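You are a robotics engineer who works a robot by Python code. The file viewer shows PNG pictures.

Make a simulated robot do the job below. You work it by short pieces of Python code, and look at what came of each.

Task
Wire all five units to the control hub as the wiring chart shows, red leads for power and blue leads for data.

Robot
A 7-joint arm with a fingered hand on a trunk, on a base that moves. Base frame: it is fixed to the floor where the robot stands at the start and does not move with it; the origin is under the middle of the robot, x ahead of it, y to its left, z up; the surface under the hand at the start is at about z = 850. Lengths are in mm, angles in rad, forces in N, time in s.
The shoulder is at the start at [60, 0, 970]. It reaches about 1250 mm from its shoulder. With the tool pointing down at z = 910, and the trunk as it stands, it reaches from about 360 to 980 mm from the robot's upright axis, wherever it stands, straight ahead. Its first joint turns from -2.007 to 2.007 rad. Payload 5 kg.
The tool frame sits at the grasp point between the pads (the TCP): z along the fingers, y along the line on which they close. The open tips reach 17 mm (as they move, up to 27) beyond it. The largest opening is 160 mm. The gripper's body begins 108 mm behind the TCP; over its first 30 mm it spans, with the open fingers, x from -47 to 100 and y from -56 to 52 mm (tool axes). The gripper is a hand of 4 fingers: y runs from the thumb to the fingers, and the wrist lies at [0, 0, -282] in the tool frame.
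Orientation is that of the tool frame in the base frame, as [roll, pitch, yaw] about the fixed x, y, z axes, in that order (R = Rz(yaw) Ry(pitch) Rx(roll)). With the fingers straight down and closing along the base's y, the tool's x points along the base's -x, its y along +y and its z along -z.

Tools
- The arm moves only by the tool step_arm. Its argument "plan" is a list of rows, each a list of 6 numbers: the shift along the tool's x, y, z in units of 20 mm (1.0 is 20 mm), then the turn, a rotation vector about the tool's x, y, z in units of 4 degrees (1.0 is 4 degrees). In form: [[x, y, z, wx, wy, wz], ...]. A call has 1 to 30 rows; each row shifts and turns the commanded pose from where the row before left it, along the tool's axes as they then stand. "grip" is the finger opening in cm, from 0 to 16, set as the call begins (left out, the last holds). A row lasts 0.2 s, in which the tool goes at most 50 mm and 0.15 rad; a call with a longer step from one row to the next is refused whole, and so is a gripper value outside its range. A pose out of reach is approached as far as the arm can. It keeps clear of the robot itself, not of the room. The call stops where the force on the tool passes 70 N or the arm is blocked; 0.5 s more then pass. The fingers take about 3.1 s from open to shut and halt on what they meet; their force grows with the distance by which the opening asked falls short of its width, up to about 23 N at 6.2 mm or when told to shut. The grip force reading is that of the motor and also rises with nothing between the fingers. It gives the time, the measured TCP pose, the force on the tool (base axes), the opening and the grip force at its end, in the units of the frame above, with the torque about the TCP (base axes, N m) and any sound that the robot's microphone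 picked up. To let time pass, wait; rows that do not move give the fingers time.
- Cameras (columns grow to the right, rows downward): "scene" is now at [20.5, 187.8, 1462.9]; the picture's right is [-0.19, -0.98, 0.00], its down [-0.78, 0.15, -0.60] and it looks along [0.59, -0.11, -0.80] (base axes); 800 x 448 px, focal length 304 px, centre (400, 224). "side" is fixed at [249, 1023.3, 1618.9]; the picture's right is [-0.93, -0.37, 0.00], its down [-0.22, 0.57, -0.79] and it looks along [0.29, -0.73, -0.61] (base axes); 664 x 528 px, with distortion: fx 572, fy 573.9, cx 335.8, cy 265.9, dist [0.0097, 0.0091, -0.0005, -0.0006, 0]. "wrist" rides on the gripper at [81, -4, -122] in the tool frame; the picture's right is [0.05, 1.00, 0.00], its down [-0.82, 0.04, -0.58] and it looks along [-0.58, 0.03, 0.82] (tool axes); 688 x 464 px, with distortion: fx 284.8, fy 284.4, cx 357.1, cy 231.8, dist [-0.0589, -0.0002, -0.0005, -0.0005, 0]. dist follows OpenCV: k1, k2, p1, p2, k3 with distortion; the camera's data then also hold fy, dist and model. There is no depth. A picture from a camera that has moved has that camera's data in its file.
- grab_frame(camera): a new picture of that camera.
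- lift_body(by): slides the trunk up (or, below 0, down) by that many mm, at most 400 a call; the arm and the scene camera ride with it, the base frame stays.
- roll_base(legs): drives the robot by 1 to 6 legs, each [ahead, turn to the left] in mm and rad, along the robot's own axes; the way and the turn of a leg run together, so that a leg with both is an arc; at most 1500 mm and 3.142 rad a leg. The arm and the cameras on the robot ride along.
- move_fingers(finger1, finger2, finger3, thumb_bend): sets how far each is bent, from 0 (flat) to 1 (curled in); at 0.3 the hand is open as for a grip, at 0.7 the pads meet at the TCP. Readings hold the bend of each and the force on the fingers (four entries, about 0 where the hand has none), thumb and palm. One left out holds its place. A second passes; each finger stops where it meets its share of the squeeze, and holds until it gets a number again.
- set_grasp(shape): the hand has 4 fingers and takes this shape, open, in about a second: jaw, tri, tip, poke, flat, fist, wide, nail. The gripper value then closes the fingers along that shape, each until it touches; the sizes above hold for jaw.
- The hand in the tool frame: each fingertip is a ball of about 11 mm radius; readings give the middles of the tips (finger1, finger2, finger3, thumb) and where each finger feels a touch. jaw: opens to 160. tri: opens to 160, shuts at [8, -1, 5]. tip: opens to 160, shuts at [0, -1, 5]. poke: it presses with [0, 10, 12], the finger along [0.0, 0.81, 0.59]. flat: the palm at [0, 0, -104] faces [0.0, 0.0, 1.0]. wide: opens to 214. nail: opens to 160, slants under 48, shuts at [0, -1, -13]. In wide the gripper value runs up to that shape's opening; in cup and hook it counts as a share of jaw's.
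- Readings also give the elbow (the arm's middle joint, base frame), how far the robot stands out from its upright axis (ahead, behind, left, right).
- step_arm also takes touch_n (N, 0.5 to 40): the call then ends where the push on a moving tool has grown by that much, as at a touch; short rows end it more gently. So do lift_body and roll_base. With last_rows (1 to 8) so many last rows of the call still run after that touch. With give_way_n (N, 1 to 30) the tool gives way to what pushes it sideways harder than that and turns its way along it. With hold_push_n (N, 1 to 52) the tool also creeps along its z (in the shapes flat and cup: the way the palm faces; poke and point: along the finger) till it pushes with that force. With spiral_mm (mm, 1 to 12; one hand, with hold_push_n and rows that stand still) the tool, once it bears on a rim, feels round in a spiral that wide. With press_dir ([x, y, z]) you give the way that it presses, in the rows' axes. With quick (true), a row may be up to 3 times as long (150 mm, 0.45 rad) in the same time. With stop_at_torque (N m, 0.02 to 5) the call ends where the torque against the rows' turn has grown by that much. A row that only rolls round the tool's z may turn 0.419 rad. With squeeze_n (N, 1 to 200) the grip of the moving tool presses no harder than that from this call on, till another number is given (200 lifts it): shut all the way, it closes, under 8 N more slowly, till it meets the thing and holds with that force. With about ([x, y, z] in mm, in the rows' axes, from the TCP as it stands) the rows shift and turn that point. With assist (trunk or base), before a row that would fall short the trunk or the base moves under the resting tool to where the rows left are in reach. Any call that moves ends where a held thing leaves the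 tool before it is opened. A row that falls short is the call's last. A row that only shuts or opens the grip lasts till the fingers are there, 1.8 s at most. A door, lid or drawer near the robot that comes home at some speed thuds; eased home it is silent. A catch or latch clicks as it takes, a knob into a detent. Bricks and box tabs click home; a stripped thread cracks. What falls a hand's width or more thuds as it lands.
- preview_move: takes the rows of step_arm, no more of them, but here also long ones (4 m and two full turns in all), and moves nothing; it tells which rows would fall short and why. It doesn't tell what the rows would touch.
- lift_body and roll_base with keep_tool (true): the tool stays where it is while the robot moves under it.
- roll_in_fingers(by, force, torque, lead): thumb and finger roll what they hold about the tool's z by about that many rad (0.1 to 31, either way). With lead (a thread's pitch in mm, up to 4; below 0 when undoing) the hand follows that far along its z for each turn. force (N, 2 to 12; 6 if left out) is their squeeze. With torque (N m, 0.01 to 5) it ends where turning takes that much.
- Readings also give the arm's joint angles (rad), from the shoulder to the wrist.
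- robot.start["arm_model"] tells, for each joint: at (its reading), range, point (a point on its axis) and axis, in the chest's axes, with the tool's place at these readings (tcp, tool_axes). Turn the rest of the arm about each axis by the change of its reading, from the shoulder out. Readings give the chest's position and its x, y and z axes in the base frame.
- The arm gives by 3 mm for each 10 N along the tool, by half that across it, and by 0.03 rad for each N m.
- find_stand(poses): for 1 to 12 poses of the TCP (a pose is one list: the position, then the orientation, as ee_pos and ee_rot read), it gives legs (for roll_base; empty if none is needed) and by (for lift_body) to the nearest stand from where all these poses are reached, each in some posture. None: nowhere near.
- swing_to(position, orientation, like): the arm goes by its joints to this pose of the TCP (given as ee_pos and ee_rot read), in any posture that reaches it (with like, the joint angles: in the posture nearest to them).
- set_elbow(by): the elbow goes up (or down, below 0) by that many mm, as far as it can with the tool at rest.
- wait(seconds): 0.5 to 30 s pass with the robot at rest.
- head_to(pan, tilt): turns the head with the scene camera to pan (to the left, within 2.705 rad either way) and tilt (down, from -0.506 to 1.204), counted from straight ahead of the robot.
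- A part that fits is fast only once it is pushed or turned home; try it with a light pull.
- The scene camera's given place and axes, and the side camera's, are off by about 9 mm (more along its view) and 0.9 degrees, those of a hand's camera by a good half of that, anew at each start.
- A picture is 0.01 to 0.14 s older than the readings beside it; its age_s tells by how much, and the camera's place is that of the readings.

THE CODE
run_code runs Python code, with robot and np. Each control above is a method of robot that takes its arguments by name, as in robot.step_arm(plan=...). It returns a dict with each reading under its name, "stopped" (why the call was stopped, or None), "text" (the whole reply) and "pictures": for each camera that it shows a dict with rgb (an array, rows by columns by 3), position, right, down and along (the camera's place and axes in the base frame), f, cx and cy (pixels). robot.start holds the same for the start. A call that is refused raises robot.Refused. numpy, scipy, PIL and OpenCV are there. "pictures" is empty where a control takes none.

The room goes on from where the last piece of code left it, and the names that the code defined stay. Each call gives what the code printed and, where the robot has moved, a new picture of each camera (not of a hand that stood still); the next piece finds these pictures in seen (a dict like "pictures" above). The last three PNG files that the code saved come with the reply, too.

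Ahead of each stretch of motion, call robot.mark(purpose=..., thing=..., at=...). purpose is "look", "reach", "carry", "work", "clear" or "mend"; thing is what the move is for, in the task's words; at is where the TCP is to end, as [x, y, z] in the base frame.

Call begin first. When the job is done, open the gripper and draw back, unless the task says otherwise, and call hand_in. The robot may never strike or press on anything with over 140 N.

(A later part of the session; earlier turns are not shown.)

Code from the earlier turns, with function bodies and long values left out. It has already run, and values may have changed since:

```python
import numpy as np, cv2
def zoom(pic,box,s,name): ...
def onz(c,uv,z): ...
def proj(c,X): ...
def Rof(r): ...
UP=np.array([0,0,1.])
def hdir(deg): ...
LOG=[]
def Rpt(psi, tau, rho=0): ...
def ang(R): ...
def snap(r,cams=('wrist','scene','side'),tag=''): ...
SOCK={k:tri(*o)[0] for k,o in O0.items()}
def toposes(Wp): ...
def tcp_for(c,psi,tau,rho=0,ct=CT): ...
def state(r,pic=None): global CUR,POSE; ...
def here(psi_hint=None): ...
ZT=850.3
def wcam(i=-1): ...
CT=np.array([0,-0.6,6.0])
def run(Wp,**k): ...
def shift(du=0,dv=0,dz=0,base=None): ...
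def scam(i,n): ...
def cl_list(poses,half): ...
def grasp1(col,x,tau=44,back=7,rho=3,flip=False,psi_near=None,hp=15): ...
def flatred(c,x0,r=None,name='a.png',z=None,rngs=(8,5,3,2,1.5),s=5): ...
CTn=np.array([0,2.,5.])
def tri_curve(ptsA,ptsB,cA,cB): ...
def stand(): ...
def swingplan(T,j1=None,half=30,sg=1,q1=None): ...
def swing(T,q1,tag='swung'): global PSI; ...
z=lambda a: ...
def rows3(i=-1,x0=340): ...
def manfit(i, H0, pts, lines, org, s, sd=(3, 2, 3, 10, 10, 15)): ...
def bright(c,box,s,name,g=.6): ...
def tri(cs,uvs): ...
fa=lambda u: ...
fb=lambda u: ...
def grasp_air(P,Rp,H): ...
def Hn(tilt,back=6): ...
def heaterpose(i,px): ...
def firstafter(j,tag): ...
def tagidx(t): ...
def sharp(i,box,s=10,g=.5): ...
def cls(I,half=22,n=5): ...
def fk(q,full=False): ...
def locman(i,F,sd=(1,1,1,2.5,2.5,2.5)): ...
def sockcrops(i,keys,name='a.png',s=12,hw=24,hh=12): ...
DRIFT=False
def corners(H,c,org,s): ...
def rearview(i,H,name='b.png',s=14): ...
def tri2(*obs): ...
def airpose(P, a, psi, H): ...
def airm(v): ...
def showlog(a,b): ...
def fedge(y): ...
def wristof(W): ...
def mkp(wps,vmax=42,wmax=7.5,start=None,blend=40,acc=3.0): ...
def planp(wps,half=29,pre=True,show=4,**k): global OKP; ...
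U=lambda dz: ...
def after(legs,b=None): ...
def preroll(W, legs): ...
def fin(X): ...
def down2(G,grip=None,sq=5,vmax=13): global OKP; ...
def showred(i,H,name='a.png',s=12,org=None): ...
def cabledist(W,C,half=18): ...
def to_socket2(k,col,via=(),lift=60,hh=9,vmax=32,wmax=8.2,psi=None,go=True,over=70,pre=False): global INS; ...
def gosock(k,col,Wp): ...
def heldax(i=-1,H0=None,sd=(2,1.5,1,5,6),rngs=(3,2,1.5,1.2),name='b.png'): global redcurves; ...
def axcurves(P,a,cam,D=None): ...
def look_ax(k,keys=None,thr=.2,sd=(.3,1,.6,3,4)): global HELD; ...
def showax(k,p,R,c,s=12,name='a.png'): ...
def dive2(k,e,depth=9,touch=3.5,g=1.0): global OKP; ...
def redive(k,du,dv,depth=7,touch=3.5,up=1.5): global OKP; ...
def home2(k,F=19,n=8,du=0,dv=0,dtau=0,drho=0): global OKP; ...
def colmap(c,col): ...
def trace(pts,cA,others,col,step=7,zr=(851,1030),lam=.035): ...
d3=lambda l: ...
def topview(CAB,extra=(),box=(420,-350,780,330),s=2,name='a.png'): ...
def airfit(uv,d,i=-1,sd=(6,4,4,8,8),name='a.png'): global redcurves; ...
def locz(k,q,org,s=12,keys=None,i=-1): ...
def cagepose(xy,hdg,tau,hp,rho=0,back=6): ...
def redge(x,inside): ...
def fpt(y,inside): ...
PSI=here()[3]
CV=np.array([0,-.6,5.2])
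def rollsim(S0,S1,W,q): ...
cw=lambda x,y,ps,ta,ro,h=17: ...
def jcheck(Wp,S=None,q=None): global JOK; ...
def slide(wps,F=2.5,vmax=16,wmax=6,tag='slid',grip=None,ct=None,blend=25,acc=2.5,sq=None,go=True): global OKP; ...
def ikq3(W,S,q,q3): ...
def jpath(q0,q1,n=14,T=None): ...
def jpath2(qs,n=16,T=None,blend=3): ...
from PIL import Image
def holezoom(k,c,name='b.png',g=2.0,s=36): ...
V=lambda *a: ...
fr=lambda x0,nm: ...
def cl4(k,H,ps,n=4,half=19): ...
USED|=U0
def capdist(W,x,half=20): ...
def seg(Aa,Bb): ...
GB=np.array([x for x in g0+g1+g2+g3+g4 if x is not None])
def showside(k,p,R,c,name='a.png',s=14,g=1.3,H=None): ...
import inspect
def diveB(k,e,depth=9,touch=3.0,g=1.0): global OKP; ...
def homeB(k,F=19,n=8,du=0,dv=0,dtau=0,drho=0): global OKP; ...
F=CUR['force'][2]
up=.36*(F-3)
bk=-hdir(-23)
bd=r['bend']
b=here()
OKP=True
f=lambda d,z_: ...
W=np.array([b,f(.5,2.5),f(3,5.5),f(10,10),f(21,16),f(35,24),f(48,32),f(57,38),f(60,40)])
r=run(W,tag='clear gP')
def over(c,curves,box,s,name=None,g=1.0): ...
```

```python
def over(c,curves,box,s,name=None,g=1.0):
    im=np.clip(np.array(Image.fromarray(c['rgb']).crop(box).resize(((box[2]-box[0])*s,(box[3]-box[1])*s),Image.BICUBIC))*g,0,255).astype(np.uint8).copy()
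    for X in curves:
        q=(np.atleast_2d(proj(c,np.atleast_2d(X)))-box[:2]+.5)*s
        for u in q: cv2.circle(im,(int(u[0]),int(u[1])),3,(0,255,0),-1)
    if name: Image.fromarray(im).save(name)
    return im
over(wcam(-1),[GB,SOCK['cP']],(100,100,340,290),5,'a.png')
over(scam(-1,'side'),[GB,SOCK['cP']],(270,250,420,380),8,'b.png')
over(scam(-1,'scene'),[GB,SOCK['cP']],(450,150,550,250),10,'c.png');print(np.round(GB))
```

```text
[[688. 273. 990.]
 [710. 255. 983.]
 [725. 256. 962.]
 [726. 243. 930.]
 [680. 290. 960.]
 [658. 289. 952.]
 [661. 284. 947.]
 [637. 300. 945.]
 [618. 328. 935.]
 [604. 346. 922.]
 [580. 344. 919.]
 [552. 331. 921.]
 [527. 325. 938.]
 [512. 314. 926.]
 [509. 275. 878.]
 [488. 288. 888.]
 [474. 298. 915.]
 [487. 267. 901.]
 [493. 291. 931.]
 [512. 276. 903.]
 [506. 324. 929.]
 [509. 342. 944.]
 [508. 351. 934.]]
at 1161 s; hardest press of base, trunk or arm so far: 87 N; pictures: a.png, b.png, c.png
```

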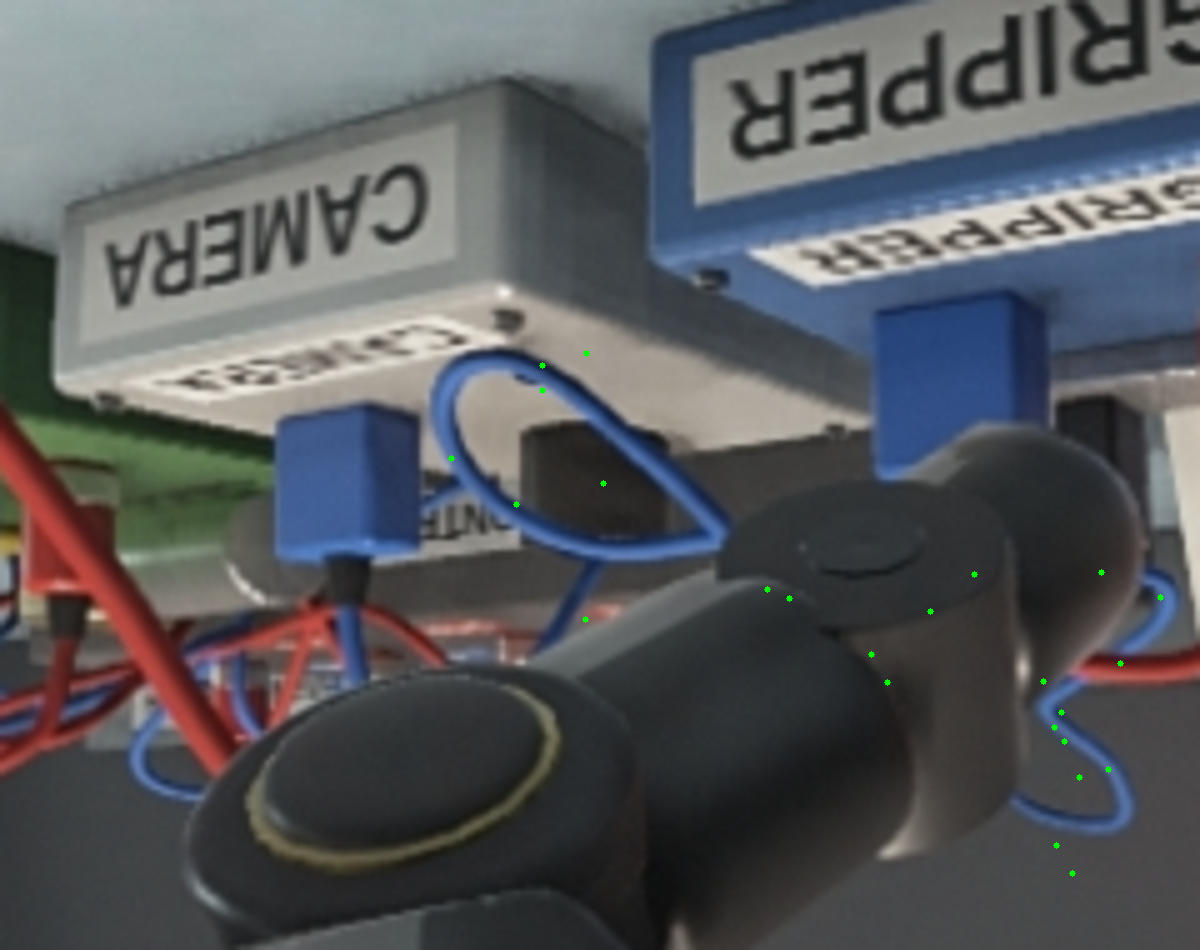

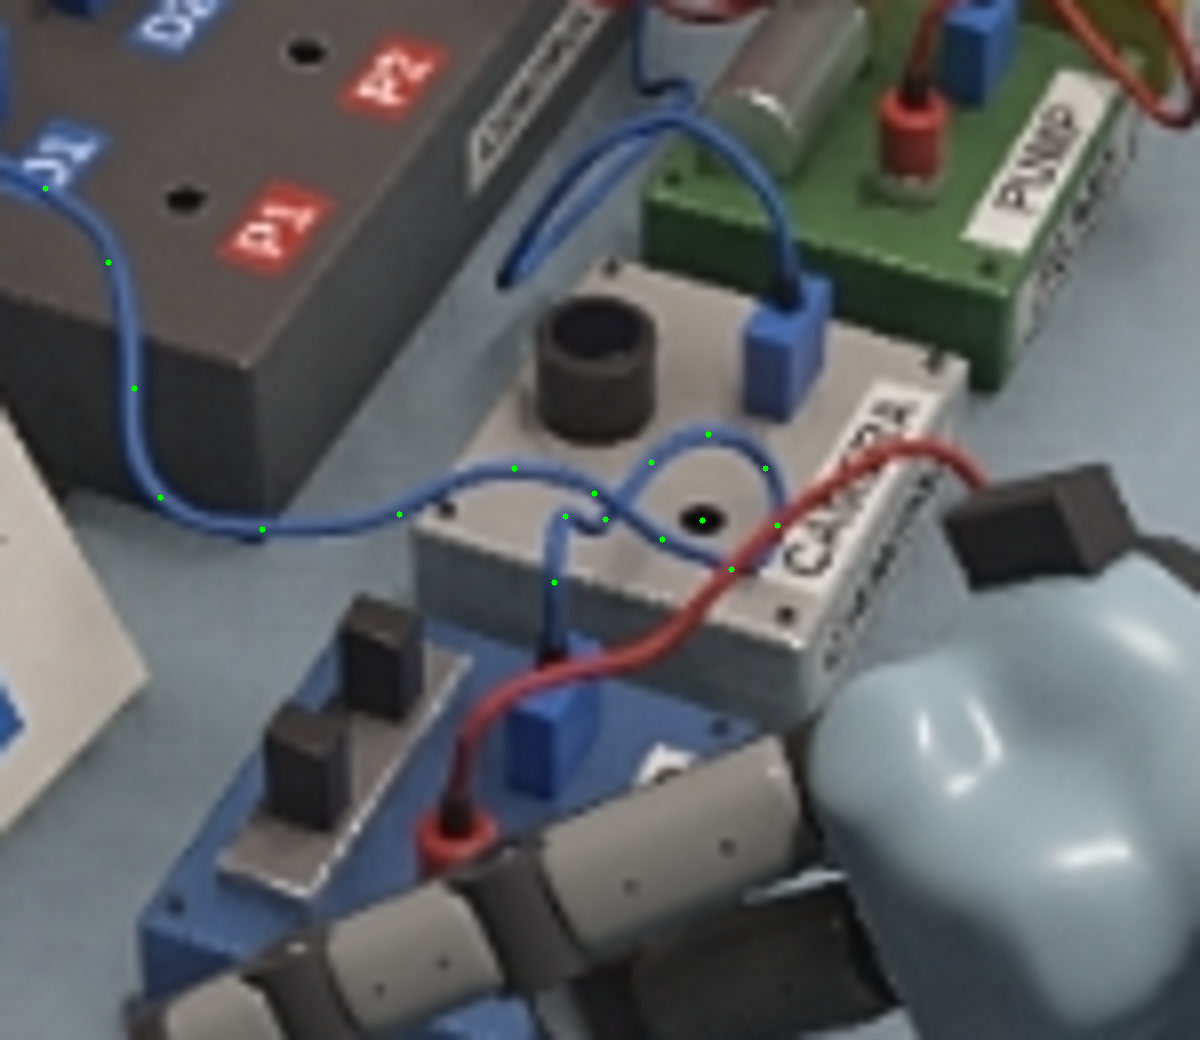

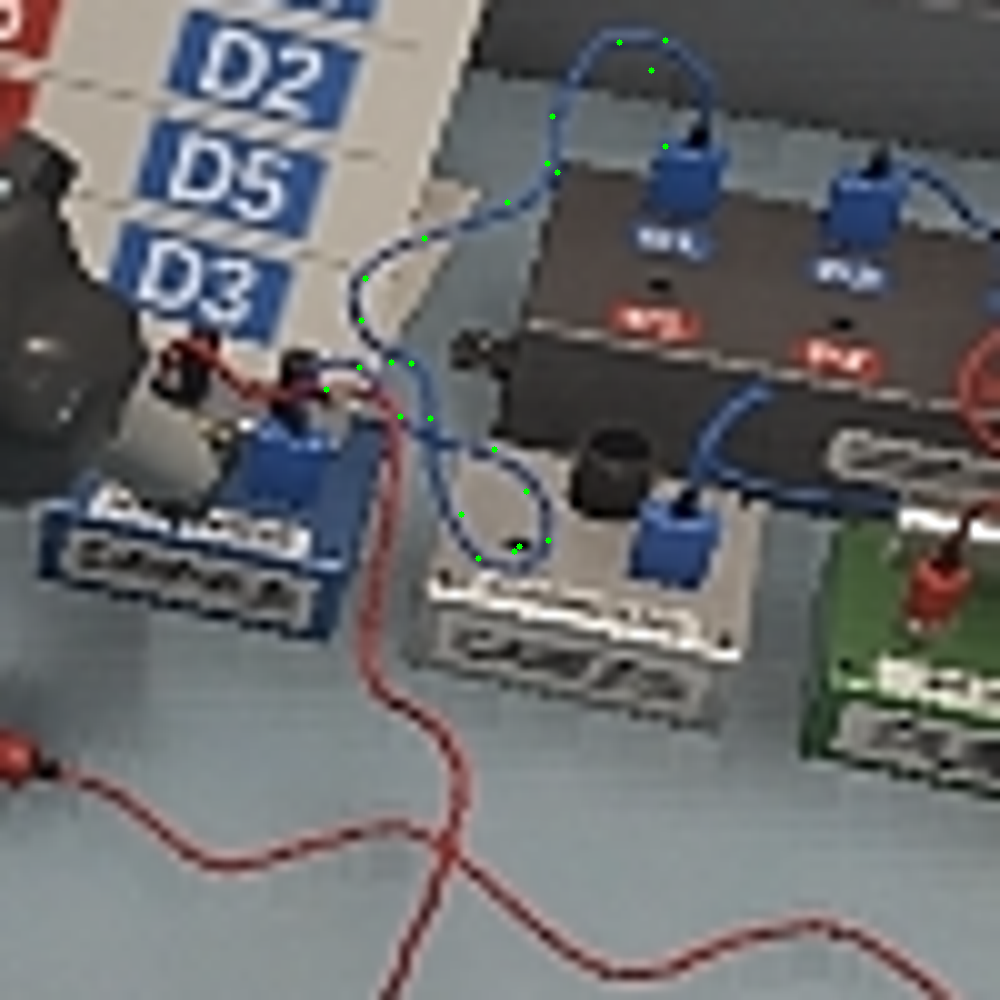

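```python
def unz(P,box,s): return (np.array(P,float))/s-.5+np.array(box[:2])
def dense(P,n=200):
    P=np.array(P,float);s=np.r_[0,np.cumsum(np.linalg.norm(np.diff(P,axis=0),axis=1))];return np.array([np.interp(np.linspace(0,s[-1],n),s,P[:,k]) for k in range(P.shape[1])]).T
sd_=unz([(400,515),(450,485),(515,468),(570,478),(620,505),(662,540),(700,558),(735,570),(765,560),(780,525),(768,470),(740,442),(708,433),(675,443),(650,463),(625,500),(600,528),(580,522),(565,517),(555,545),(553,585),(552,640)],(270,250),8)
wr_=unz([(725,535),(650,460),(570,395),(510,358),(460,368),(440,415),(455,470),(510,525),(590,548),(660,547),(720,540)],(100,100),5)
sc_=unz([(365,280),(357,315),(385,350),(412,368),(425,410),(440,470),(455,520),(478,558),(505,570),(535,560),(548,535),(540,495),(505,458),(460,442),(420,428),(390,400),(365,370),(330,365),(295,372),(285,405)],(450,150),10)
cs,cw,cn=scam(-1,'side'),wcam(-1),scam(-1,'scene')
print('first strand');A1=tri_curve(sd_[4:9],wr_[:5],cs,cw)
print('second');A2=tri_curve(sd_[8:16],wr_[3:],cs,cw)
print('scene');A3=tri_curve(sd_[:9],sc_[:9],cs,cn);A4=tri_curve(sd_[9:],sc_[8:],cs,cn)
print(SOCK['cP'],SOCK['cD'],SOCK['gD'])
```

```text
first strand
[347.   312.62] [512. 299. 910.] 0.0
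[352.25 317.  ] [500. 303. 906.] 0.0
[357.   319.25] [492. 297. 898.] 0.0
[361.38 320.75] [486. 292. 892.] 0.0
[365.12 319.5 ] [482. 282. 888.] 0.0
second
[365.12 319.5 ] [482. 282. 888.] 0.0
[367.   315.12] [472. 302. 920.] 0.1
[365.5  308.25] [486. 269. 903.] 0.0
[362.   304.75] [500. 249. 890.] 0.0
[358.   303.62] [500. 272. 913.] 0.0
[353.88 304.88] [521. 234. 871.] 0.0
[350.75 307.38] [507. 291. 917.] 0.1
[347.62 312.  ] [508. 305. 917.] 0.2
scene
[319.5  313.88] [557. 320. 909.] 0.1
[325.75 310.12] [534. 345. 948.] 0.0
[333.88 308.  ] [518. 346. 959.] 0.1
[340.75 309.25] [516. 320. 935.] 0.1
[347.   312.62] [506. 313. 923.] 0.0
[352.25 317.  ] [499. 304. 908.] 0.0
[357.   319.25] [492. 299. 900.] 0.0
[361.38 320.75] [487. 288. 888.] 0.4
[365.12 319.5 ] [480. 288. 893.] 0.0
[367.   315.12] [481. 275. 893.] 0.0
[365.5  308.25] [466. 334. 966.] 0.0
[362.   304.75] [484. 297. 936.] 0.0
[358.   303.62] [495. 287. 927.] 0.2
[353.88 304.88] [504. 283. 918.] 0.0
[350.75 307.38] [515. 269. 896.] 0.0
[347.62 312.  ] [496. 339. 952.] 0.0
[344.5 315.5] [498. 348. 950.] 0.1
[342.   314.75] [534. 263. 866.] 0.1
[340.12 314.12] [511. 336. 938.] 0.0
[338.88 317.62] [508. 350. 944.] 0.1
[338.62 322.62] [504. 360. 942.] 0.2
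[338.5 329.5] [503. 364. 930.] 0.1
[499.84 274.4  887.44] [496.99 224.49 887.44] [504.81 358.85 887.44]
at 1161 s; hardest press of base, trunk or arm so far: 87 N; pictures: none, as the robot has not moved
```

```python
for i in range(270,len(LOG)):
    r=LOG[i]['r']
    print(i,LOG[i].get('tag'),np.round(r['ee_pos']).astype(int).tolist(),np.round(ang(Rof(r))).astype(int).tolist(),'q',np.round(r['joint angles'],1).tolist(),'ff',np.round([r['finger forces'][1],r['finger forces'][4]]).tolist(),'gap %.0f'%(r['fingertips'][1][1]-r['fingertips'][3][1]))
print([k for k in CUR if k not in('text','pictures')])
```

```text
, 1.4, 2.3, -0.3, -0.4] ff [23.0, 24.0] gap 32
305 clear P5 [607, -14, 995] [153, 47, 3] q [1.7, 0.7, -0.1, 1.4, 2.3, -0.4, -0.5] ff [0.0, 0.0] gap 51
306 over R5a [653, -248, 1033] [123, 34, 2] q [1.5, 1.0, 0.1, 0.7, 2.5, -1.2, -0.4] ff [0.0, 0.0] gap 28
307 over R5a [653, -253, 898] [123, 27, 2] q [1.6, 1.1, 0.2, 0.8, 2.5, -1.1, -0.3] ff [0.0, 0.0] gap 28
308 down [652, -250, 876] [123, 27, 2] q [1.6, 1.1, 0.2, 0.8, 2.5, -1.1, -0.3] ff [1.0, 0.0] gap 29
309 slid [618, -299, 877] [161, 19, 2] q [1.9, 1.0, 0.5, 1.1, 2.5, -0.9, -1.0] ff [1.0, 1.0] gap 24
310 rolled [619, -297, 877] [161, 19, 2] q [1.5, 1.0, 0.5, 1.0, 2.4, -1.0, -0.7] ff [0.0, 1.0] gap 29
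311 slid [362, -382, 872] [160, 31, 3] q [1.4, 0.5, 0.1, 2.0, 1.9, -0.4, 0.1] ff [0.0, 8.0] gap 31
312 over R5a [599, -331, 940] [-175, 15, 2] q [1.3, 0.9, -0.2, 1.0, 0.2, 1.0, 1.5] ff [0.0, 0.0] gap 50
313 down [600, -332, 870] [-179, 8, 1] q [1.3, 1.0, -0.2, 0.9, 0.2, 1.1, 1.6] ff [0.0, 1.0] gap 50
314 caged [599, -331, 872] [-179, 8, 1] q [1.3, 1.0, -0.2, 0.9, 0.2, 1.1, 1.6] ff [3.0, 3.0] gap 29
315 slid [450, -392, 871] [-95, 0, 1] q [1.5, 0.7, 0.1, 1.4, -0.1, 0.9, 0.2] ff [5.0, 2.0] gap 31
316 slid [289, -373, 872] [-94, 0, 1] q [1.5, 0.5, 0.0, 1.9, -0.0, 0.7, 0.2] ff [5.0, 3.0] gap 31
317 slid [228, -346, 871] [-93, 0, 1] q [1.4, 0.4, 0.0, 2.1, -0.0, 0.7, 0.3] ff [5.0, 3.0] gap 32
318 rolled [227, -344, 872] [-92, 0, 1] q [1.8, 0.4, -0.0, 2.0, 0.0, 0.7, -0.2] ff [4.0, 4.0] gap 32
319 slid [198, -341, 870] [-93, -42, 4] q [1.0, 0.5, -0.5, 2.2, -0.8, 0.7, 0.8] ff [2.0, 2.0] gap 33
320 elbow [199, -341, 871] [-93, -42, 4] q [1.2, 0.5, -0.3, 2.2, -0.9, 0.8, 0.9] ff [2.0, 2.0] gap 33
321 edge [189, -344, 861] [-97, -42, 26] q [1.1, 0.5, -0.4, 2.3, -1.3, 0.7, 1.7] ff [2.0, 2.0] gap 36
322 firm [190, -343, 872] [-97, -42, 26] q [1.1, 0.5, -0.4, 2.3, -1.3, 0.7, 1.6] ff [8.0, 8.0] gap 35
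323 firm [190, -343, 872] [-97, -42, 26] q [1.1, 0.5, -0.4, 2.3, -1.3, 0.7, 1.6] ff [13.0, 13.0] gap 34
324 firm [244, -332, 897] [-97, -42, 26] q [1.1, 0.5, -0.3, 2.2, -1.2, 0.7, 1.5] ff [8.0, 8.0] gap 34
325 firm [244, -332, 897] [-97, -42, 26] q [1.1, 0.5, -0.3, 2.2, -1.2, 0.7, 1.5] ff [8.0, 8.0] gap 34
326 behind hD [631, -397, 1058] [154, 57, 12] q [1.5, 0.7, -0.3, 1.5, 1.9, -0.3, -0.2] ff [7.0, 7.0] gap 30
327 refit [631, -397, 1058] [154, 57, 12] q [1.5, 0.7, -0.3, 1.5, 1.9, -0.3, -0.2] ff [7.0, 7.0] gap 30
328 above P4 [635, 30, 1058] [154, 57, 12] q [1.5, 0.7, -0.3, 1.5, 1.9, -0.3, -0.2] ff [7.0, 7.0] gap 30
329 hover P4 [638, 47, 952] [150, 54, 5] q [1.4, 0.8, -0.3, 1.5, 1.9, -0.3, 0.0] ff [7.0, 7.0] gap 30
330 near P4 [638, 47, 946] [150, 54, 4] q [1.4, 0.8, -0.4, 1.5, 1.9, -0.2, 0.1] ff [7.0, 7.0] gap 30
331 in P4 [638, 48, 940] [150, 54, 4] q [1.4, 0.8, -0.4, 1.5, 1.9, -0.2, 0.1] ff [7.0, 7.0] gap 31
332 home P4 [638, 48, 932] [150, 54, 4] q [1.3, 0.8, -0.4, 1.5, 1.9, -0.2, 0.1] ff [7.0, 8.0] gap 32
333 regrip P4 [633, 44, 937] [150, 54, 4] q [1.3, 0.8, -0.4, 1.5, 1.9, -0.2, 0.1] ff [0.0, 0.0] gap 51
334 firm [632, 44, 939] [150, 54, 4] q [1.3, 0.8, -0.4, 1.5, 1.9, -0.2, 0.1] ff [21.0, 22.0] gap 35
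335 home P4 [632, 44, 934] [150, 55, 4] q [1.3, 0.8, -0.5, 1.5, 1.9, -0.2, 0.2] ff [22.0, 24.0] gap 33
336 clear P4 [578, 70, 981] [149, 48, 4] q [1.5, 0.6, -0.2, 1.6, 2.1, -0.4, -0.2] ff [0.0, 0.0] gap 50
337 rest [578, 70, 981] [149, 48, 4] q [1.5, 0.6, -0.2, 1.6, 2.1, -0.4, -0.2] ff [0.0, 0.0] gap 49
338 unhook [578, -56, 1017] [150, 49, 4] q [1.8, 0.6, -0.0, 1.5, 2.2, -0.3, -0.4] ff [0.0, 0.0] gap 50
339 over R4a [354, -271, 921] [-91, -29, 3] q [1.8, 0.6, 0.1, 1.7, 2.4, -0.9, -2.8] ff [0.0, 0.0] gap 51
340 down [350, -269, 871] [-90, -29, 3] q [1.8, 0.6, 0.1, 1.8, 2.3, -0.8, -2.7] ff [0.0, 1.0] gap 45
341 slid [201, -240, 870] [-93, -42, 3] q [1.6, 0.5, -0.1, 2.2, 2.0, -0.8, -2.2] ff [2.0, 1.0] gap 33
342 edge [195, -239, 864] [-94, -42, 26] q [1.5, 0.4, -0.2, 2.4, 1.4, -0.7, -1.4] ff [2.0, 2.0] gap 37
343 firm [193, -239, 872] [-94, -42, 26] q [1.5, 0.4, -0.2, 2.4, 1.5, -0.7, -1.4] ff [8.0, 8.0] gap 34
344 rolled [258, -48, 1043] [-105, -30, 22] q [1.6, 0.2, -0.1, 2.0, 2.3, -0.8, -2.3] ff [7.0, 7.0] gap 34
345 above P3 [636, 108, 1088] [155, 52, 5] q [1.3, 0.7, -0.3, 1.4, 2.5, -0.4, -0.5] ff [7.0, 7.0] gap 34
346 elbow [636, 108, 1088] [155, 52, 5] q [1.3, 0.6, -0.3, 1.4, 2.4, -0.4, -0.5] ff [7.0, 7.0] gap 34
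347 above P3 [637, 115, 993] [155, 53, 3] q [1.2, 0.8, -0.4, 1.5, 2.3, -0.3, -0.3] ff [8.0, 7.0] gap 34
348 elbow [637, 115, 994] [155, 53, 3] q [1.3, 0.7, -0.3, 1.5, 2.1, -0.3, -0.2] ff [7.0, 7.0] gap 34
349 hover P3 [638, 110, 952] [155, 53, 3] q [1.2, 0.8, -0.4, 1.5, 2.1, -0.2, -0.0] ff [8.0, 8.0] gap 34
350 near P3 [636, 110, 946] [155, 52, 4] q [1.2, 0.8, -0.4, 1.5, 2.1, -0.2, -0.0] ff [8.0, 7.0] gap 34
351 in P3 [637, 109, 941] [155, 52, 4] q [1.2, 0.8, -0.4, 1.5, 2.1, -0.2, -0.0] ff [7.0, 8.0] gap 34
352 in P3 [634, 110, 941] [155, 56, 4] q [1.3, 0.8, -0.2, 1.5, 1.5, -0.3, 0.4] ff [8.0, 7.0] gap 34
353 near P3 [634, 109, 945] [155, 56, 4] q [1.3, 0.8, -0.2, 1.5, 1.6, -0.3, 0.4] ff [8.0, 8.0] gap 34
354 in P3 [636, 108, 940] [155, 56, 4] q [1.3, 0.8, -0.2, 1.5, 1.5, -0.3, 0.4] ff [7.0, 8.0] gap 34
355 in P3 [634, 109, 940] [155, 56, 4] q [1.3, 0.8, -0.2, 1.5, 1.5, -0.3, 0.4] ff [7.0, 8.0] gap 34
356 in P3 [633, 110, 940] [155, 57, 4] q [1.3, 0.8, -0.2, 1.5, 1.5, -0.3, 0.4] ff [7.0, 8.0] gap 34
357 in P3 [633, 110, 937] [155, 57, 4] q [1.3, 0.8, -0.2, 1.5, 1.5, -0.3, 0.5] ff [7.0, 8.0] gap 34
358 regrip P3 [636, 110, 940] [155, 56, 4] q [1.3, 0.8, -0.2, 1.5, 1.5, -0.3, 0.4] ff [0.0, 0.0] gap 45
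359 firm [636, 109, 942] [155, 56, 4] q [1.3, 0.8, -0.2, 1.5, 1.5, -0.3, 0.4] ff [22.0, 21.0] gap 32
360 home P3 [634, 109, 935] [155, 57, 4] q [1.3, 0.8, -0.2, 1.5, 1.5, -0.3, 0.5] ff [25.0, 23.0] gap 34
361 clear P3 [599, 124, 1020] [155, 54, 4] q [1.4, 0.6, -0.1, 1.6, 1.8, -0.4, 0.1] ff [0.0, 0.0] gap 50
362 over R2a [317, 391, 920] [-95, 42, 3] q [1.5, 0.5, -0.0, 1.9, 1.0, 0.9, -0.6] ff [0.0, 0.0] gap 52
363 down [316, 395, 870] [-94, 42, 3] q [1.5, 0.6, 0.0, 1.9, 1.1, 0.8, -0.8] ff [0.0, 1.0] gap 42
364 slid [240, 396, 870] [-93, 42, 5] q [1.5, 0.5, 0.1, 2.1, 1.2, 0.7, -0.9] ff [4.0, 2.0] gap 32
365 edge [234, 399, 862] [-92, 42, 27] q [1.5, 0.5, 0.1, 2.3, 1.9, 0.6, -1.8] ff [0.0, 1.0] gap 39
366 firm [234, 400, 872] [-92, 42, 27] q [1.6, 0.4, 0.2, 2.3, 1.9, 0.6, -1.8] ff [8.0, 8.0] gap 34
367 lifted [297, 417, 906] [-93, 40, 12] q [1.5, 0.5, 0.1, 2.1, 1.2, 0.7, -0.9] ff [9.0, 9.0] gap 34
368 dragged [296, 702, 904] [-93, 40, 12] q [1.5, 0.5, 0.1, 2.1, 1.2, 0.6, -0.9] ff [9.0, 9.0] gap 34
369 above gP [500, 417, 1014] [-23, -56, 5] q [1.4, 0.4, -0.1, 1.9, 1.1, -0.4, -2.3] ff [9.0, 9.0] gap 34
370 hover gP [508, 411, 931] [-23, -51, 5] q [1.5, 0.6, -0.0, 1.9, 1.0, -0.3, -2.2] ff [9.0, 9.0] gap 34
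371 near gP [505, 412, 922] [-23, -50, 5] q [1.5, 0.6, -0.0, 1.9, 1.0, -0.3, -2.2] ff [9.0, 9.0] gap 34
372 in gP [507, 413, 915] [-23, -50, 5] q [1.5, 0.6, -0.0, 1.9, 1.0, -0.3, -2.2] ff [9.0, 10.0] gap 34
373 wedge gP [507, 412, 914] [-23, -50, 5] q [1.5, 0.6, -0.0, 1.9, 1.0, -0.3, -2.2] ff [9.0, 10.0] gap 34
374 home gP [507, 412, 911] [-23, -50, 5] q [1.5, 0.6, -0.0, 1.9, 1.0, -0.4, -2.2] ff [10.0, 10.0] gap 34
375 home gP [506, 412, 906] [-23, -50, 5] q [1.5, 0.6, -0.0, 1.9, 1.0, -0.4, -2.2] ff [10.0, 10.0] gap 34
376 home gP [506, 413, 906] [-23, -50, 5] q [1.5, 0.6, -0.0, 1.9, 1.0, -0.4, -2.1] ff [11.0, 16.0] gap 34
377 open gP [506, 411, 907] [-23, -50, 5] q [1.5, 0.6, -0.0, 1.9, 1.0, -0.4, -2.1] ff [0.0, 8.0] gap 44
378 clear gP [450, 433, 943] [-23, -50, 5] q [1.4, 0.5, -0.0, 2.0, 1.0, -0.4, -2.2] ff [0.0, 0.0] gap 47
['stopped', 'time_s', 'ee_pos', 'ee_rot', 'force', 'ft_torque', 'opening', 'grasp_force', 'shape', 'bend', 'finger forces', 'fingertips', 'joint angles', 'elbow', "joints allow a turn about the tool's z of", 'trunk travel left (down, up)', 'robot x, y, heading', 'stands out', 'chest position', 'chest axes', 'head pan, tilt', 'hardest press of base, trunk or arm so far', 'stops so far']
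at 1161 s; hardest press of base, trunk or arm so far: 87 N; pictures: none, as the robot has not moved
```

```python
cs,cn=scam(-1,'side'),scam(-1,'scene')
A=over(cs,[],(440,235,500,300),10);B=over(cn,[],(570,235,635,300),10)
Image.fromarray(np.hstack([A,B])).save('a.png')
for i in range(283,305):
    r=LOG[i]['r']
    print(i,LOG[i].get('tag'),np.round(r['ee_pos']).astype(int).tolist(),np.round(ang(Rof(r))).astype(int).tolist(),'q',np.round(r['joint angles'],1).tolist(),'ff',np.round([r['finger forces'][1],r['finger forces'][4]]).tolist(),'gap %.0f'%(r['fingertips'][1][1]-r['fingertips'][3][1]),np.round(r['robot x, y, heading'],1),round(r['chest position'][2]))
for i in range(339,350): r=LOG[i]['r'];print(i,np.round(r['robot x, y, heading'],2),round(r['chest position'][2]))
```

```text
283 firm [204, -87, 874] [-93, -42, 25] q [1.5, 0.4, -0.0, 2.4, 1.5, -0.7, -1.4] ff [19.0, 19.0] gap 34 [-330.1   78.1    1.5] 1041
284 hover pP [486, 140, 931] [154, 52, 3] q [1.2, 0.6, -0.1, 1.9, 1.4, -0.5, 0.6] ff [19.0, 19.0] gap 34 [-330.1   78.1    1.5] 1041
285 near pP [489, 141, 920] [154, 52, 4] q [1.2, 0.6, -0.1, 1.9, 1.4, -0.5, 0.6] ff [19.0, 19.0] gap 34 [-330.1   78.1    1.5] 1041
286 in pP [489, 143, 919] [154, 52, 4] q [1.2, 0.6, -0.1, 1.9, 1.4, -0.5, 0.6] ff [19.0, 19.0] gap 34 [-330.1   78.1    1.5] 1041
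287 in pP [487, 145, 914] [154, 52, 4] q [1.2, 0.6, -0.1, 1.9, 1.4, -0.5, 0.7] ff [19.0, 19.0] gap 34 [-330.1   78.1    1.5] 1041
288 home pP [488, 144, 907] [154, 52, 4] q [1.2, 0.6, -0.1, 1.9, 1.3, -0.5, 0.7] ff [22.0, 23.0] gap 32 [-330.1   78.1    1.5] 1042
289 clear pP [458, 153, 942] [154, 52, 4] q [1.2, 0.5, -0.1, 2.0, 1.4, -0.5, 0.6] ff [0.0, 0.0] gap 52 [-330.1   78.1    1.5] 1041
290 over hanging plug [179, 344, 900] [177, 30, 0] q [1.2, 0.2, -0.0, 2.4, 1.9, -0.3, 0.2] ff [0.0, 0.0] gap 51 [-325.7   72.8    1.7] 1041
291 beside plug [210, 348, 838] [177, 23, 0] q [1.3, 0.4, 0.1, 2.2, 2.1, -0.3, -0.1] ff [0.0, 0.0] gap 51 [-325.7   72.8    1.7] 1041
292 drawn down [203, 350, 793] [157, 47, 0] q [1.1, 0.6, 0.1, 2.3, 1.3, -0.8, 1.3] ff [3.0, 3.0] gap 36 [-325.7   72.8    1.7] 1041
293 hanging [203, 350, 793] [157, 47, 0] q [1.1, 0.6, 0.1, 2.3, 1.3, -0.8, 1.3] ff [0.0, 0.0] gap 50 [-325.7   72.8    1.7] 1041
294 hanging [203, 350, 793] [157, 47, 0] q [1.1, 0.6, 0.1, 2.3, 1.3, -0.8, 1.3] ff [0.0, 0.0] gap 50 [-325.7   72.8    1.7] 1041
295 by hanging plug [183, 300, 717] [177, 48, 0] q [1.3, 0.8, 0.1, 2.5, 0.5, -1.0, 1.6] ff [0.0, 0.0] gap 58 [-325.7   72.8    1.7] 1041
296 by hanging plug [183, 300, 717] [177, 48, 0] q [1.3, 0.8, 0.1, 2.5, 0.5, -1.0, 1.6] ff [0.0, 0.0] gap 58 [-325.7   72.8    1.7] 1041
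297 around plug [205, 299, 714] [177, 48, 0] q [1.3, 0.8, 0.0, 2.5, 0.5, -0.9, 1.6] ff [0.0, 0.0] gap 49 [-325.7   72.8    1.7] 1041
298 around plug [205, 299, 714] [177, 48, 0] q [1.3, 0.8, 0.0, 2.5, 0.5, -0.9, 1.6] ff [0.0, 0.0] gap 49 [-325.7   72.8    1.7] 1041
299 firm [205, 298, 717] [177, 48, 0] q [1.3, 0.8, 0.0, 2.5, 0.5, -0.9, 1.6] ff [20.0, 20.0] gap 34 [-325.7   72.8    1.7] 1041
300 hover P5 [628, -27, 973] [153, 47, 2] q [1.7, 0.8, -0.1, 1.4, 2.3, -0.3, -0.5] ff [20.0, 19.0] gap 33 [-325.7   72.7    1.7] 1041
301 near P5 [630, -25, 951] [153, 47, 3] q [1.7, 0.8, -0.1, 1.4, 2.3, -0.3, -0.5] ff [20.0, 19.0] gap 33 [-325.7   72.8    1.7] 1041
302 in P5 [627, -23, 946] [153, 47, 3] q [1.7, 0.8, -0.1, 1.4, 2.3, -0.3, -0.4] ff [21.0, 19.0] gap 33 [-325.7   72.8    1.7] 1041
303 home P5 [629, -23, 938] [153, 48, 3] q [1.7, 0.8, -0.2, 1.4, 2.3, -0.3, -0.4] ff [24.0, 21.0] gap 32 [-325.7   72.7    1.7] 1041
304 home P5 [628, -23, 938] [153, 48, 2] q [1.7, 0.8, -0.2, 1.4, 2.3, -0.3, -0.4] ff [23.0, 24.0] gap 32 [-325.7   72.8    1.7] 1041
339 [-324.9   -71.1     1.55] 1040
340 [-324.9   -71.1     1.55] 1040
341 [-324.9   -71.1     1.55] 1040
342 [-324.9   -71.1     1.55] 1040
343 [-324.9   -71.1     1.55] 1040
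344 [-323.5    99.      1.55] 1042
345 [-323.5    98.6     1.55] 1042
346 [-323.5    98.6     1.55] 1042
347 [-323.5    98.6     1.55] 1042
348 [-323.5    98.6     1.55] 1039
349 [-323.5    98.6     1.55] 1039
at 1161 s; hardest press of base, trunk or arm so far: 87 N; pictures: a.png
```

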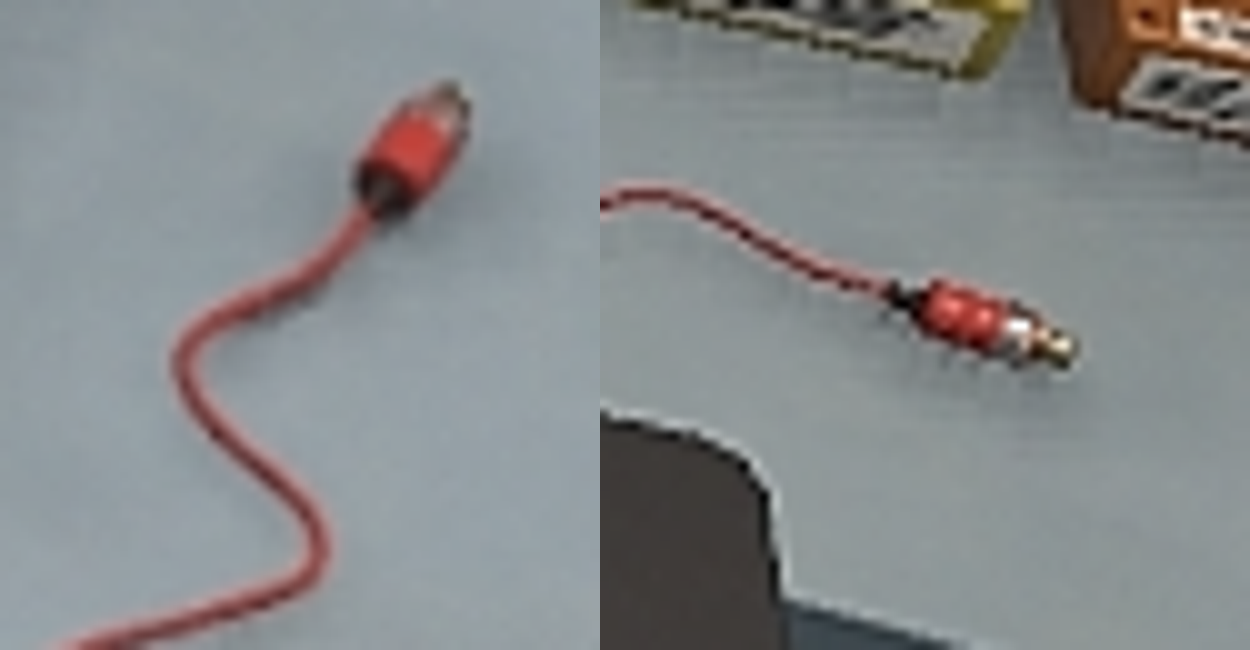

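```python
zz=ZT+8
for c_,P_ in((cs,[(480.7,249.5),(478,253.7),(484.5,243.7)]),(cn,[(607,266.3),(599.8,264.3),(617,269.7)])):
    X=[onz(c_,np.array(q),zz) for q in P_];d=X[2]-X[1];print(np.round(X,1),np.degrees(np.arctan2(d[1],d[0])))
print(tri2((cs,(480.7,249.5)),(cn,(607,266.3))))
```

```text
(c, uv, z)
[[323.5 -53.3 858.3]
 [326.3 -35.6 858.3]
 [319.4 -78.4 858.3]] -99.21160501824266
[[327.3 -50.3 858.3]
 [329.3 -31.1 858.3]
 [321.9 -76.  858.3]] -99.31615352736209
(array([323.17, -48.05, 862.08]), [0.0, 0.0])
at 1161 s; hardest press of base, trunk or arm so far: 87 N; pictures: none, as the robot has not moved
```

```python
print(CUR['shape'],CUR['robot x, y, heading'],PSI)
xb=np.array([325,-51,-99.3]);legs=[[-255,0.0]]
for tau in(30,36,42):
    G=grasp1('R',xb,tau=tau,flip=True,hp=16.5,back=6.5,psi_near=-93)
    P0=preroll(G+U(135),legs);print(tau,np.round(G,1),np.round(P0,1))
    Wp=mkp([here()+[-25,5,75,0,4,0],P0+[30,90,25,20,0,0],P0]);Q=jcheck(Wp);print(len(Wp),cl_list(toposes(Wp),25)[:3])
    b1=after(legs);S1=stand().copy();S1[:2]+=b1[:2]-np.array(CUR['robot x, y, heading'][:2])
    W2=mkp([G,tcp_for(fpt(-45,12.5)+16.5*UP,-93,-42,3),tcp_for(fpt(-45,5)+8*UP,-93,-42,26)],start=G+U(135));jcheck(W2,S=S1,q=Q[-1])
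```

```text
fingers [-319.7, 374.5, 1.565] -23.162566101520312
30 [327.2 -42.2 871.2 -98.3 -30.    3. ] [ 328.7  212.8 1006.2  -98.3  -30.     3. ]
q1 1.31..1.69 q2 0.31..0.46 q3 -0.16..0.03 q4max 2.05 q5 1.05..2.52 |q6|min 0.26 q7 -3.00..-2.17 err 0.000 chest 0.05 end [ 1.69  0.44 -0.01  1.72  2.52 -1.03 -2.77] 
16 [(np.float64(40.9), 'unit g', 'nail'), (np.float64(44.6), 'plug gP', 'nail'), (np.float64(52.4), 'plug gD', 'nail')]
q1 1.30..1.69 q2 0.44..0.58 q3 -0.38..-0.01 q4max 2.36 q5 1.44..2.52 |q6|min 0.57 q7 -2.77..-1.35 err 0.000 chest 0.05 end [ 1.3   0.48 -0.38  2.36  1.44 -0.57 -1.35] 
36 [327.3 -41.8 870.9 -98.3 -36.    3. ] [ 328.7  213.2 1005.9  -98.3  -36.     3. ]
q1 1.31..1.48 q2 0.31..0.47 q3 -0.23..-0.01 q4max 2.05 q5 1.05..2.51 |q6|min 0.27 q7 -2.94..-2.17 err 0.000 chest -0.04 end [ 1.48  0.47 -0.23  1.73  2.51 -1.02 -2.74] 
16 [(np.float64(40.9), 'unit g', 'nail'), (np.float64(44.6), 'plug gP', 'nail'), (np.float64(52.4), 'plug gD', 'nail')]
q1 1.09..1.48 q2 0.47..0.61 q3 -0.62..-0.23 q4max 2.36 q5 1.45..2.51 |q6|min 0.44 q7 -2.74..-1.32 err 0.000 chest -0.04 end [ 1.09  0.53 -0.62  2.36  1.45 -0.45 -1.32] 
42 [327.3 -41.4 870.6 -98.3 -42.    3. ] [ 328.8  213.6 1005.6  -98.3  -42.     3. ]
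q1 1.31..1.44 q2 0.31..0.50 q3 -0.25..-0.01 q4max 2.05 q5 1.05..2.42 |q6|min 0.27 q7 -2.87..-2.17 err 0.000 chest -0.06 end [ 1.43  0.5  -0.25  1.74  2.42 -1.05 -2.65] 
16 [(np.float64(40.9), 'unit g', 'nail'), (np.float64(44.6), 'plug gP', 'nail'), (np.float64(52.4), 'plug gD', 'nail')]
q1 1.09..1.43 q2 0.50..0.64 q3 -0.62..-0.25 q4max 2.36 q5 1.45..2.42 |q6|min 0.45 q7 -2.65..-1.32 err 0.000 chest -0.07 end [ 1.09  0.53 -0.62  2.36  1.45 -0.45 -1.32]
at 1161 s; hardest press of base, trunk or arm so far: 87 N; pictures: none, as the robot has not moved
```

```python
G=grasp1('R',xb,tau=38,flip=True,hp=16.5,back=6.5,psi_near=-93);legs=[[-260,0.0]];P0=preroll(G+U(135),legs)
for nm,wp in dict(a=[here()+[-25,5,75,0,4,0],P0+[30,90,25,20,0,0],P0],b=[here()+[-25,5,75,0,0,0],P0+[40,130,25,12,-10,0],P0],c=[here()+[-25,5,75,0,0,0],P0+[60,60,25,40,-12,0],P0],d=[here()+[-25,5,75,-5,-2,0],P0+[60,190,25,10,-12,0],P0]).items():
    Wp=mkp(wp);print(nm,len(Wp));Q=jcheck(Wp)
```

```text
a 16
q1 1.31..1.46 q2 0.31..0.48 q3 -0.24..-0.01 q4max 2.05 q5 1.05..2.48 |q6|min 0.27 q7 -2.91..-2.17 err 0.000 chest -0.05 end [ 1.46  0.48 -0.24  1.74  2.48 -1.03 -2.7 ] 
b 17
q1 1.26..1.49 q2 0.32..0.49 q3 -0.19..-0.01 q4max 2.07 q5 1.05..2.45 |q6|min 0.33 q7 -2.68..-2.17 err 0.000 chest -0.04 end [ 1.49  0.48 -0.19  1.74  2.45 -1.04 -2.68] 
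c 16
q1 1.32..1.50 q2 0.32..0.48 q3 -0.19..-0.01 q4max 2.07 q5 1.05..2.45 |q6|min 0.33 q7 -2.71..-2.17 err 0.000 chest -0.03 end [ 1.5   0.48 -0.18  1.74  2.45 -1.04 -2.68] 
d 18
q1 1.22..1.52 q2 0.34..0.57 q3 -0.15..-0.01 q4max 2.06 q5 1.05..2.44 |q6|min 0.38 q7 -2.67..-2.17 err 0.000 chest -0.02 end [ 1.52  0.47 -0.15  1.74  2.44 -1.05 -2.67]
at 1161 s; hardest press of base, trunk or arm so far: 87 N; pictures: none, as the robot has not moved
```

```python
Wp=planp([here()+[-25,5,75,0,0,0],P0+[50,110,25,20,-10,0],P0],half=25);jcheck(Wp)
assert OKP and JOK
robot.mark(purpose='reach',thing='red lead',at=G[:3].round().tolist())
r=run(Wp,pics=False,quiet=True);print(r['stopped'],r['force'],r['joint angles'])
assert r['stopped'] is None
r=state(robot.roll_base(legs=legs));print(r['stopped'],r['robot x, y, heading'])
Wp=planp([G+U(50)],half=28,vmax=25);jcheck(Wp);assert OKP and JOK
r=run(Wp,grip=2.8,squeeze_n=200,tag='over R1b')
```

```text
clear: unit g/nail 40.9@0, unit g/thumb 44.4@0, plug gP/nail 44.6@0, unit g/f2 44.8@0
15 rows; every row is in reach
q1 1.28..1.49 q2 0.32..0.48 q3 -0.19..-0.01 q4max 2.07 q5 1.05..2.45 |q6|min 0.33 q7 -2.68..-2.17 err 0.000 chest -0.04 end [ 1.49  0.48 -0.19  1.74  2.45 -1.04 -2.68] 
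None [0.9, 0.3, -0.4] [1.515, 0.471, -0.152, 1.733, 2.433, -1.054, -2.674]
None [-316.6, 111.7, 1.564]
clear: plug lD/f1 11.8@6, unit l/f1 21.1@6, plug lP/f1 23.3@6, plug lD/f3 42.0@6
6 rows; every row is in reach
q1 1.50..1.51 q2 0.47..0.58 q3 -0.16..-0.15 q4max 1.79 q5 2.40..2.43 |q6|min 0.93 q7 -2.67..-2.56 err 0.000 chest -0.03 end [ 1.5   0.58 -0.16  1.79  2.4  -0.93 -2.56] 
t 1168.5 stop None pos [326.1 -40.9 921.9] psi/tau/roll [-98.4 -38.1   2.8] F [ 0.2 -0.5  0.1] open 27.3 gf 0.1
  bend [0.01, 0.63, 0.03, 0.63] ff [0.0, 0.0, 0.0, 0.1, 0.0, 0.1] tips [-0.5, 23.9, 6.8] [0.5, -26.9, 4.1] q [ 1.52  0.57 -0.15  1.78  2.4  -0.94 -2.56]
  miss [-0.46  1.02  1.86 -0.13 -0.06 -0.14] []
at 1168 s; hardest press of base, trunk or arm so far: 87 N; pictures: scene, wrist, side
```

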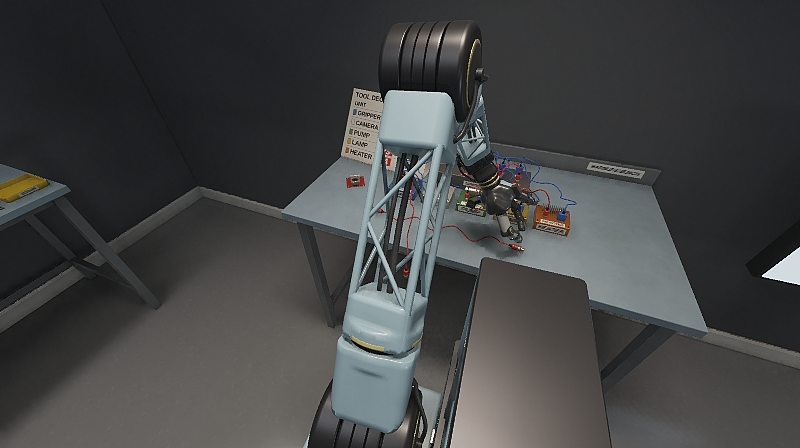

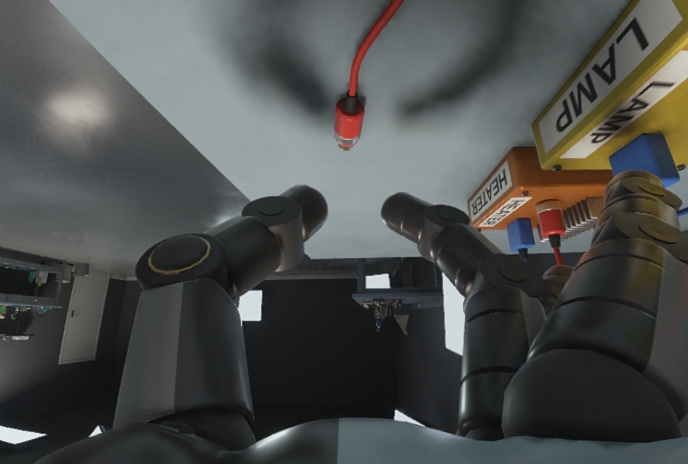

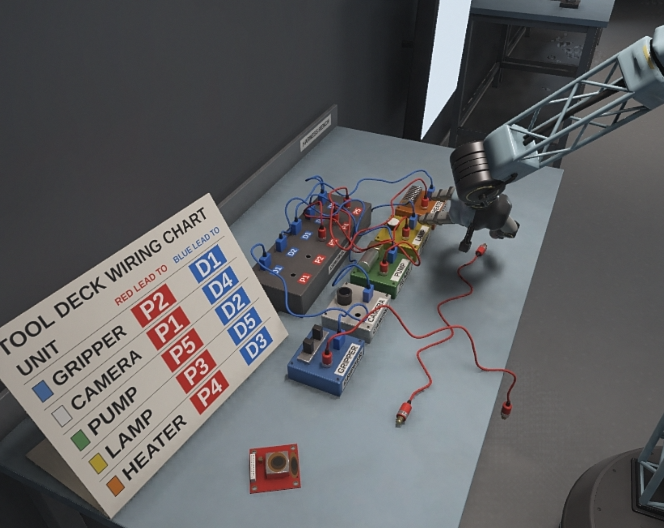

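```python
c=wcam(-1);x1=flatred(c,[325,-51,-99],name='a.png');print(x1)
for tau,rho,dpsi in[(38,3,0),(29,3,0),(20,3,0),(15,5,0),(10,5,0),(38,8,0),(29,8,0),(29,3,-12),(29,3,-20),(20,6,-10)]:
    G=grasp1('R',x1,tau=tau,rho=rho,flip=True,hp=16.5,back=6.5,psi_near=-93)
    if dpsi: G=tcp_for(G[:3]+Rpt(*G[3:])@CT,G[3]+dpsi,G[4],G[5])
    print(tau,rho,dpsi,[(round(float(a),1),b,c_) for a,b,c_ in cl_list(toposes([G]),22)[:4]])
print(CUR['fingertips'],DRIFT,CT,CTn,CV)
```

```text
red fit [ 321.45  -50.15 -102.42] n 101 err 0.26
[ 321.45  -50.15 -102.42]
38 3 0 [(-16.2, 'unit l', 'f1'), (-0.4, 'table', 'nail'), (15.3, 'unit h', 'f3'), (19.7, 'plug lD', 'f1')]
29 3 0 [(-15.9, 'unit l', 'f1'), (-0.5, 'table', 'nail'), (10.4, 'unit h', 'f3'), (17.0, 'plug lD', 'f1')]
20 3 0 [(-15.5, 'unit l', 'f1'), (-0.2, 'table', 'nail'), (5.6, 'unit h', 'f3'), (15.3, 'plug lD', 'f1')]
15 5 0 [(-10.7, 'unit l', 'f1'), (-0.7, 'table', 'nail'), (7.0, 'unit h', 'f3'), (15.0, 'plug lD', 'f1')]
10 5 0 [(-7.9, 'unit l', 'f1'), (-0.3, 'table', 'nail'), (4.4, 'unit h', 'f3'), (15.4, 'plug lD', 'f1')]
38 8 0 [(-15.5, 'unit l', 'f1'), (-2.4, 'table', 'nail'), (15.3, 'plug lD', 'f1'), (24.5, 'unit h', 'f3')]
29 8 0 [(-12.7, 'unit l', 'f1'), (-2.5, 'table', 'nail'), (15.0, 'plug lD', 'f1'), (20.2, 'unit h', 'f3')]
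29 3 -12 [(-17.1, 'unit l', 'f1'), (-1.3, 'table', 'nail'), (9.8, 'unit h', 'f3'), (16.9, 'plug lD', 'f1')]
29 3 -20 [(-9.6, 'unit l', 'f1'), (-1.3, 'table', 'nail'), (8.4, 'unit h', 'f1'), (23.5, 'plug lD', 'f1')]
20 6 -10 [(-12.5, 'unit l', 'f1'), (-2.3, 'table', 'nail'), (13.0, 'unit h', 'f3'), (13.7, 'plug lD', 'f1')]
[[29.7, 125.6, -15.2], [-0.5, 23.9, 6.8], [-30.2, 122.0, -11.5], [0.5, -26.9, 4.1]] False [ 0.  -0.6  6. ] [0. 2. 5.] [ 0.  -0.6  5.2]
at 1168 s; hardest press of base, trunk or arm so far: 87 N; pictures: a.png
```

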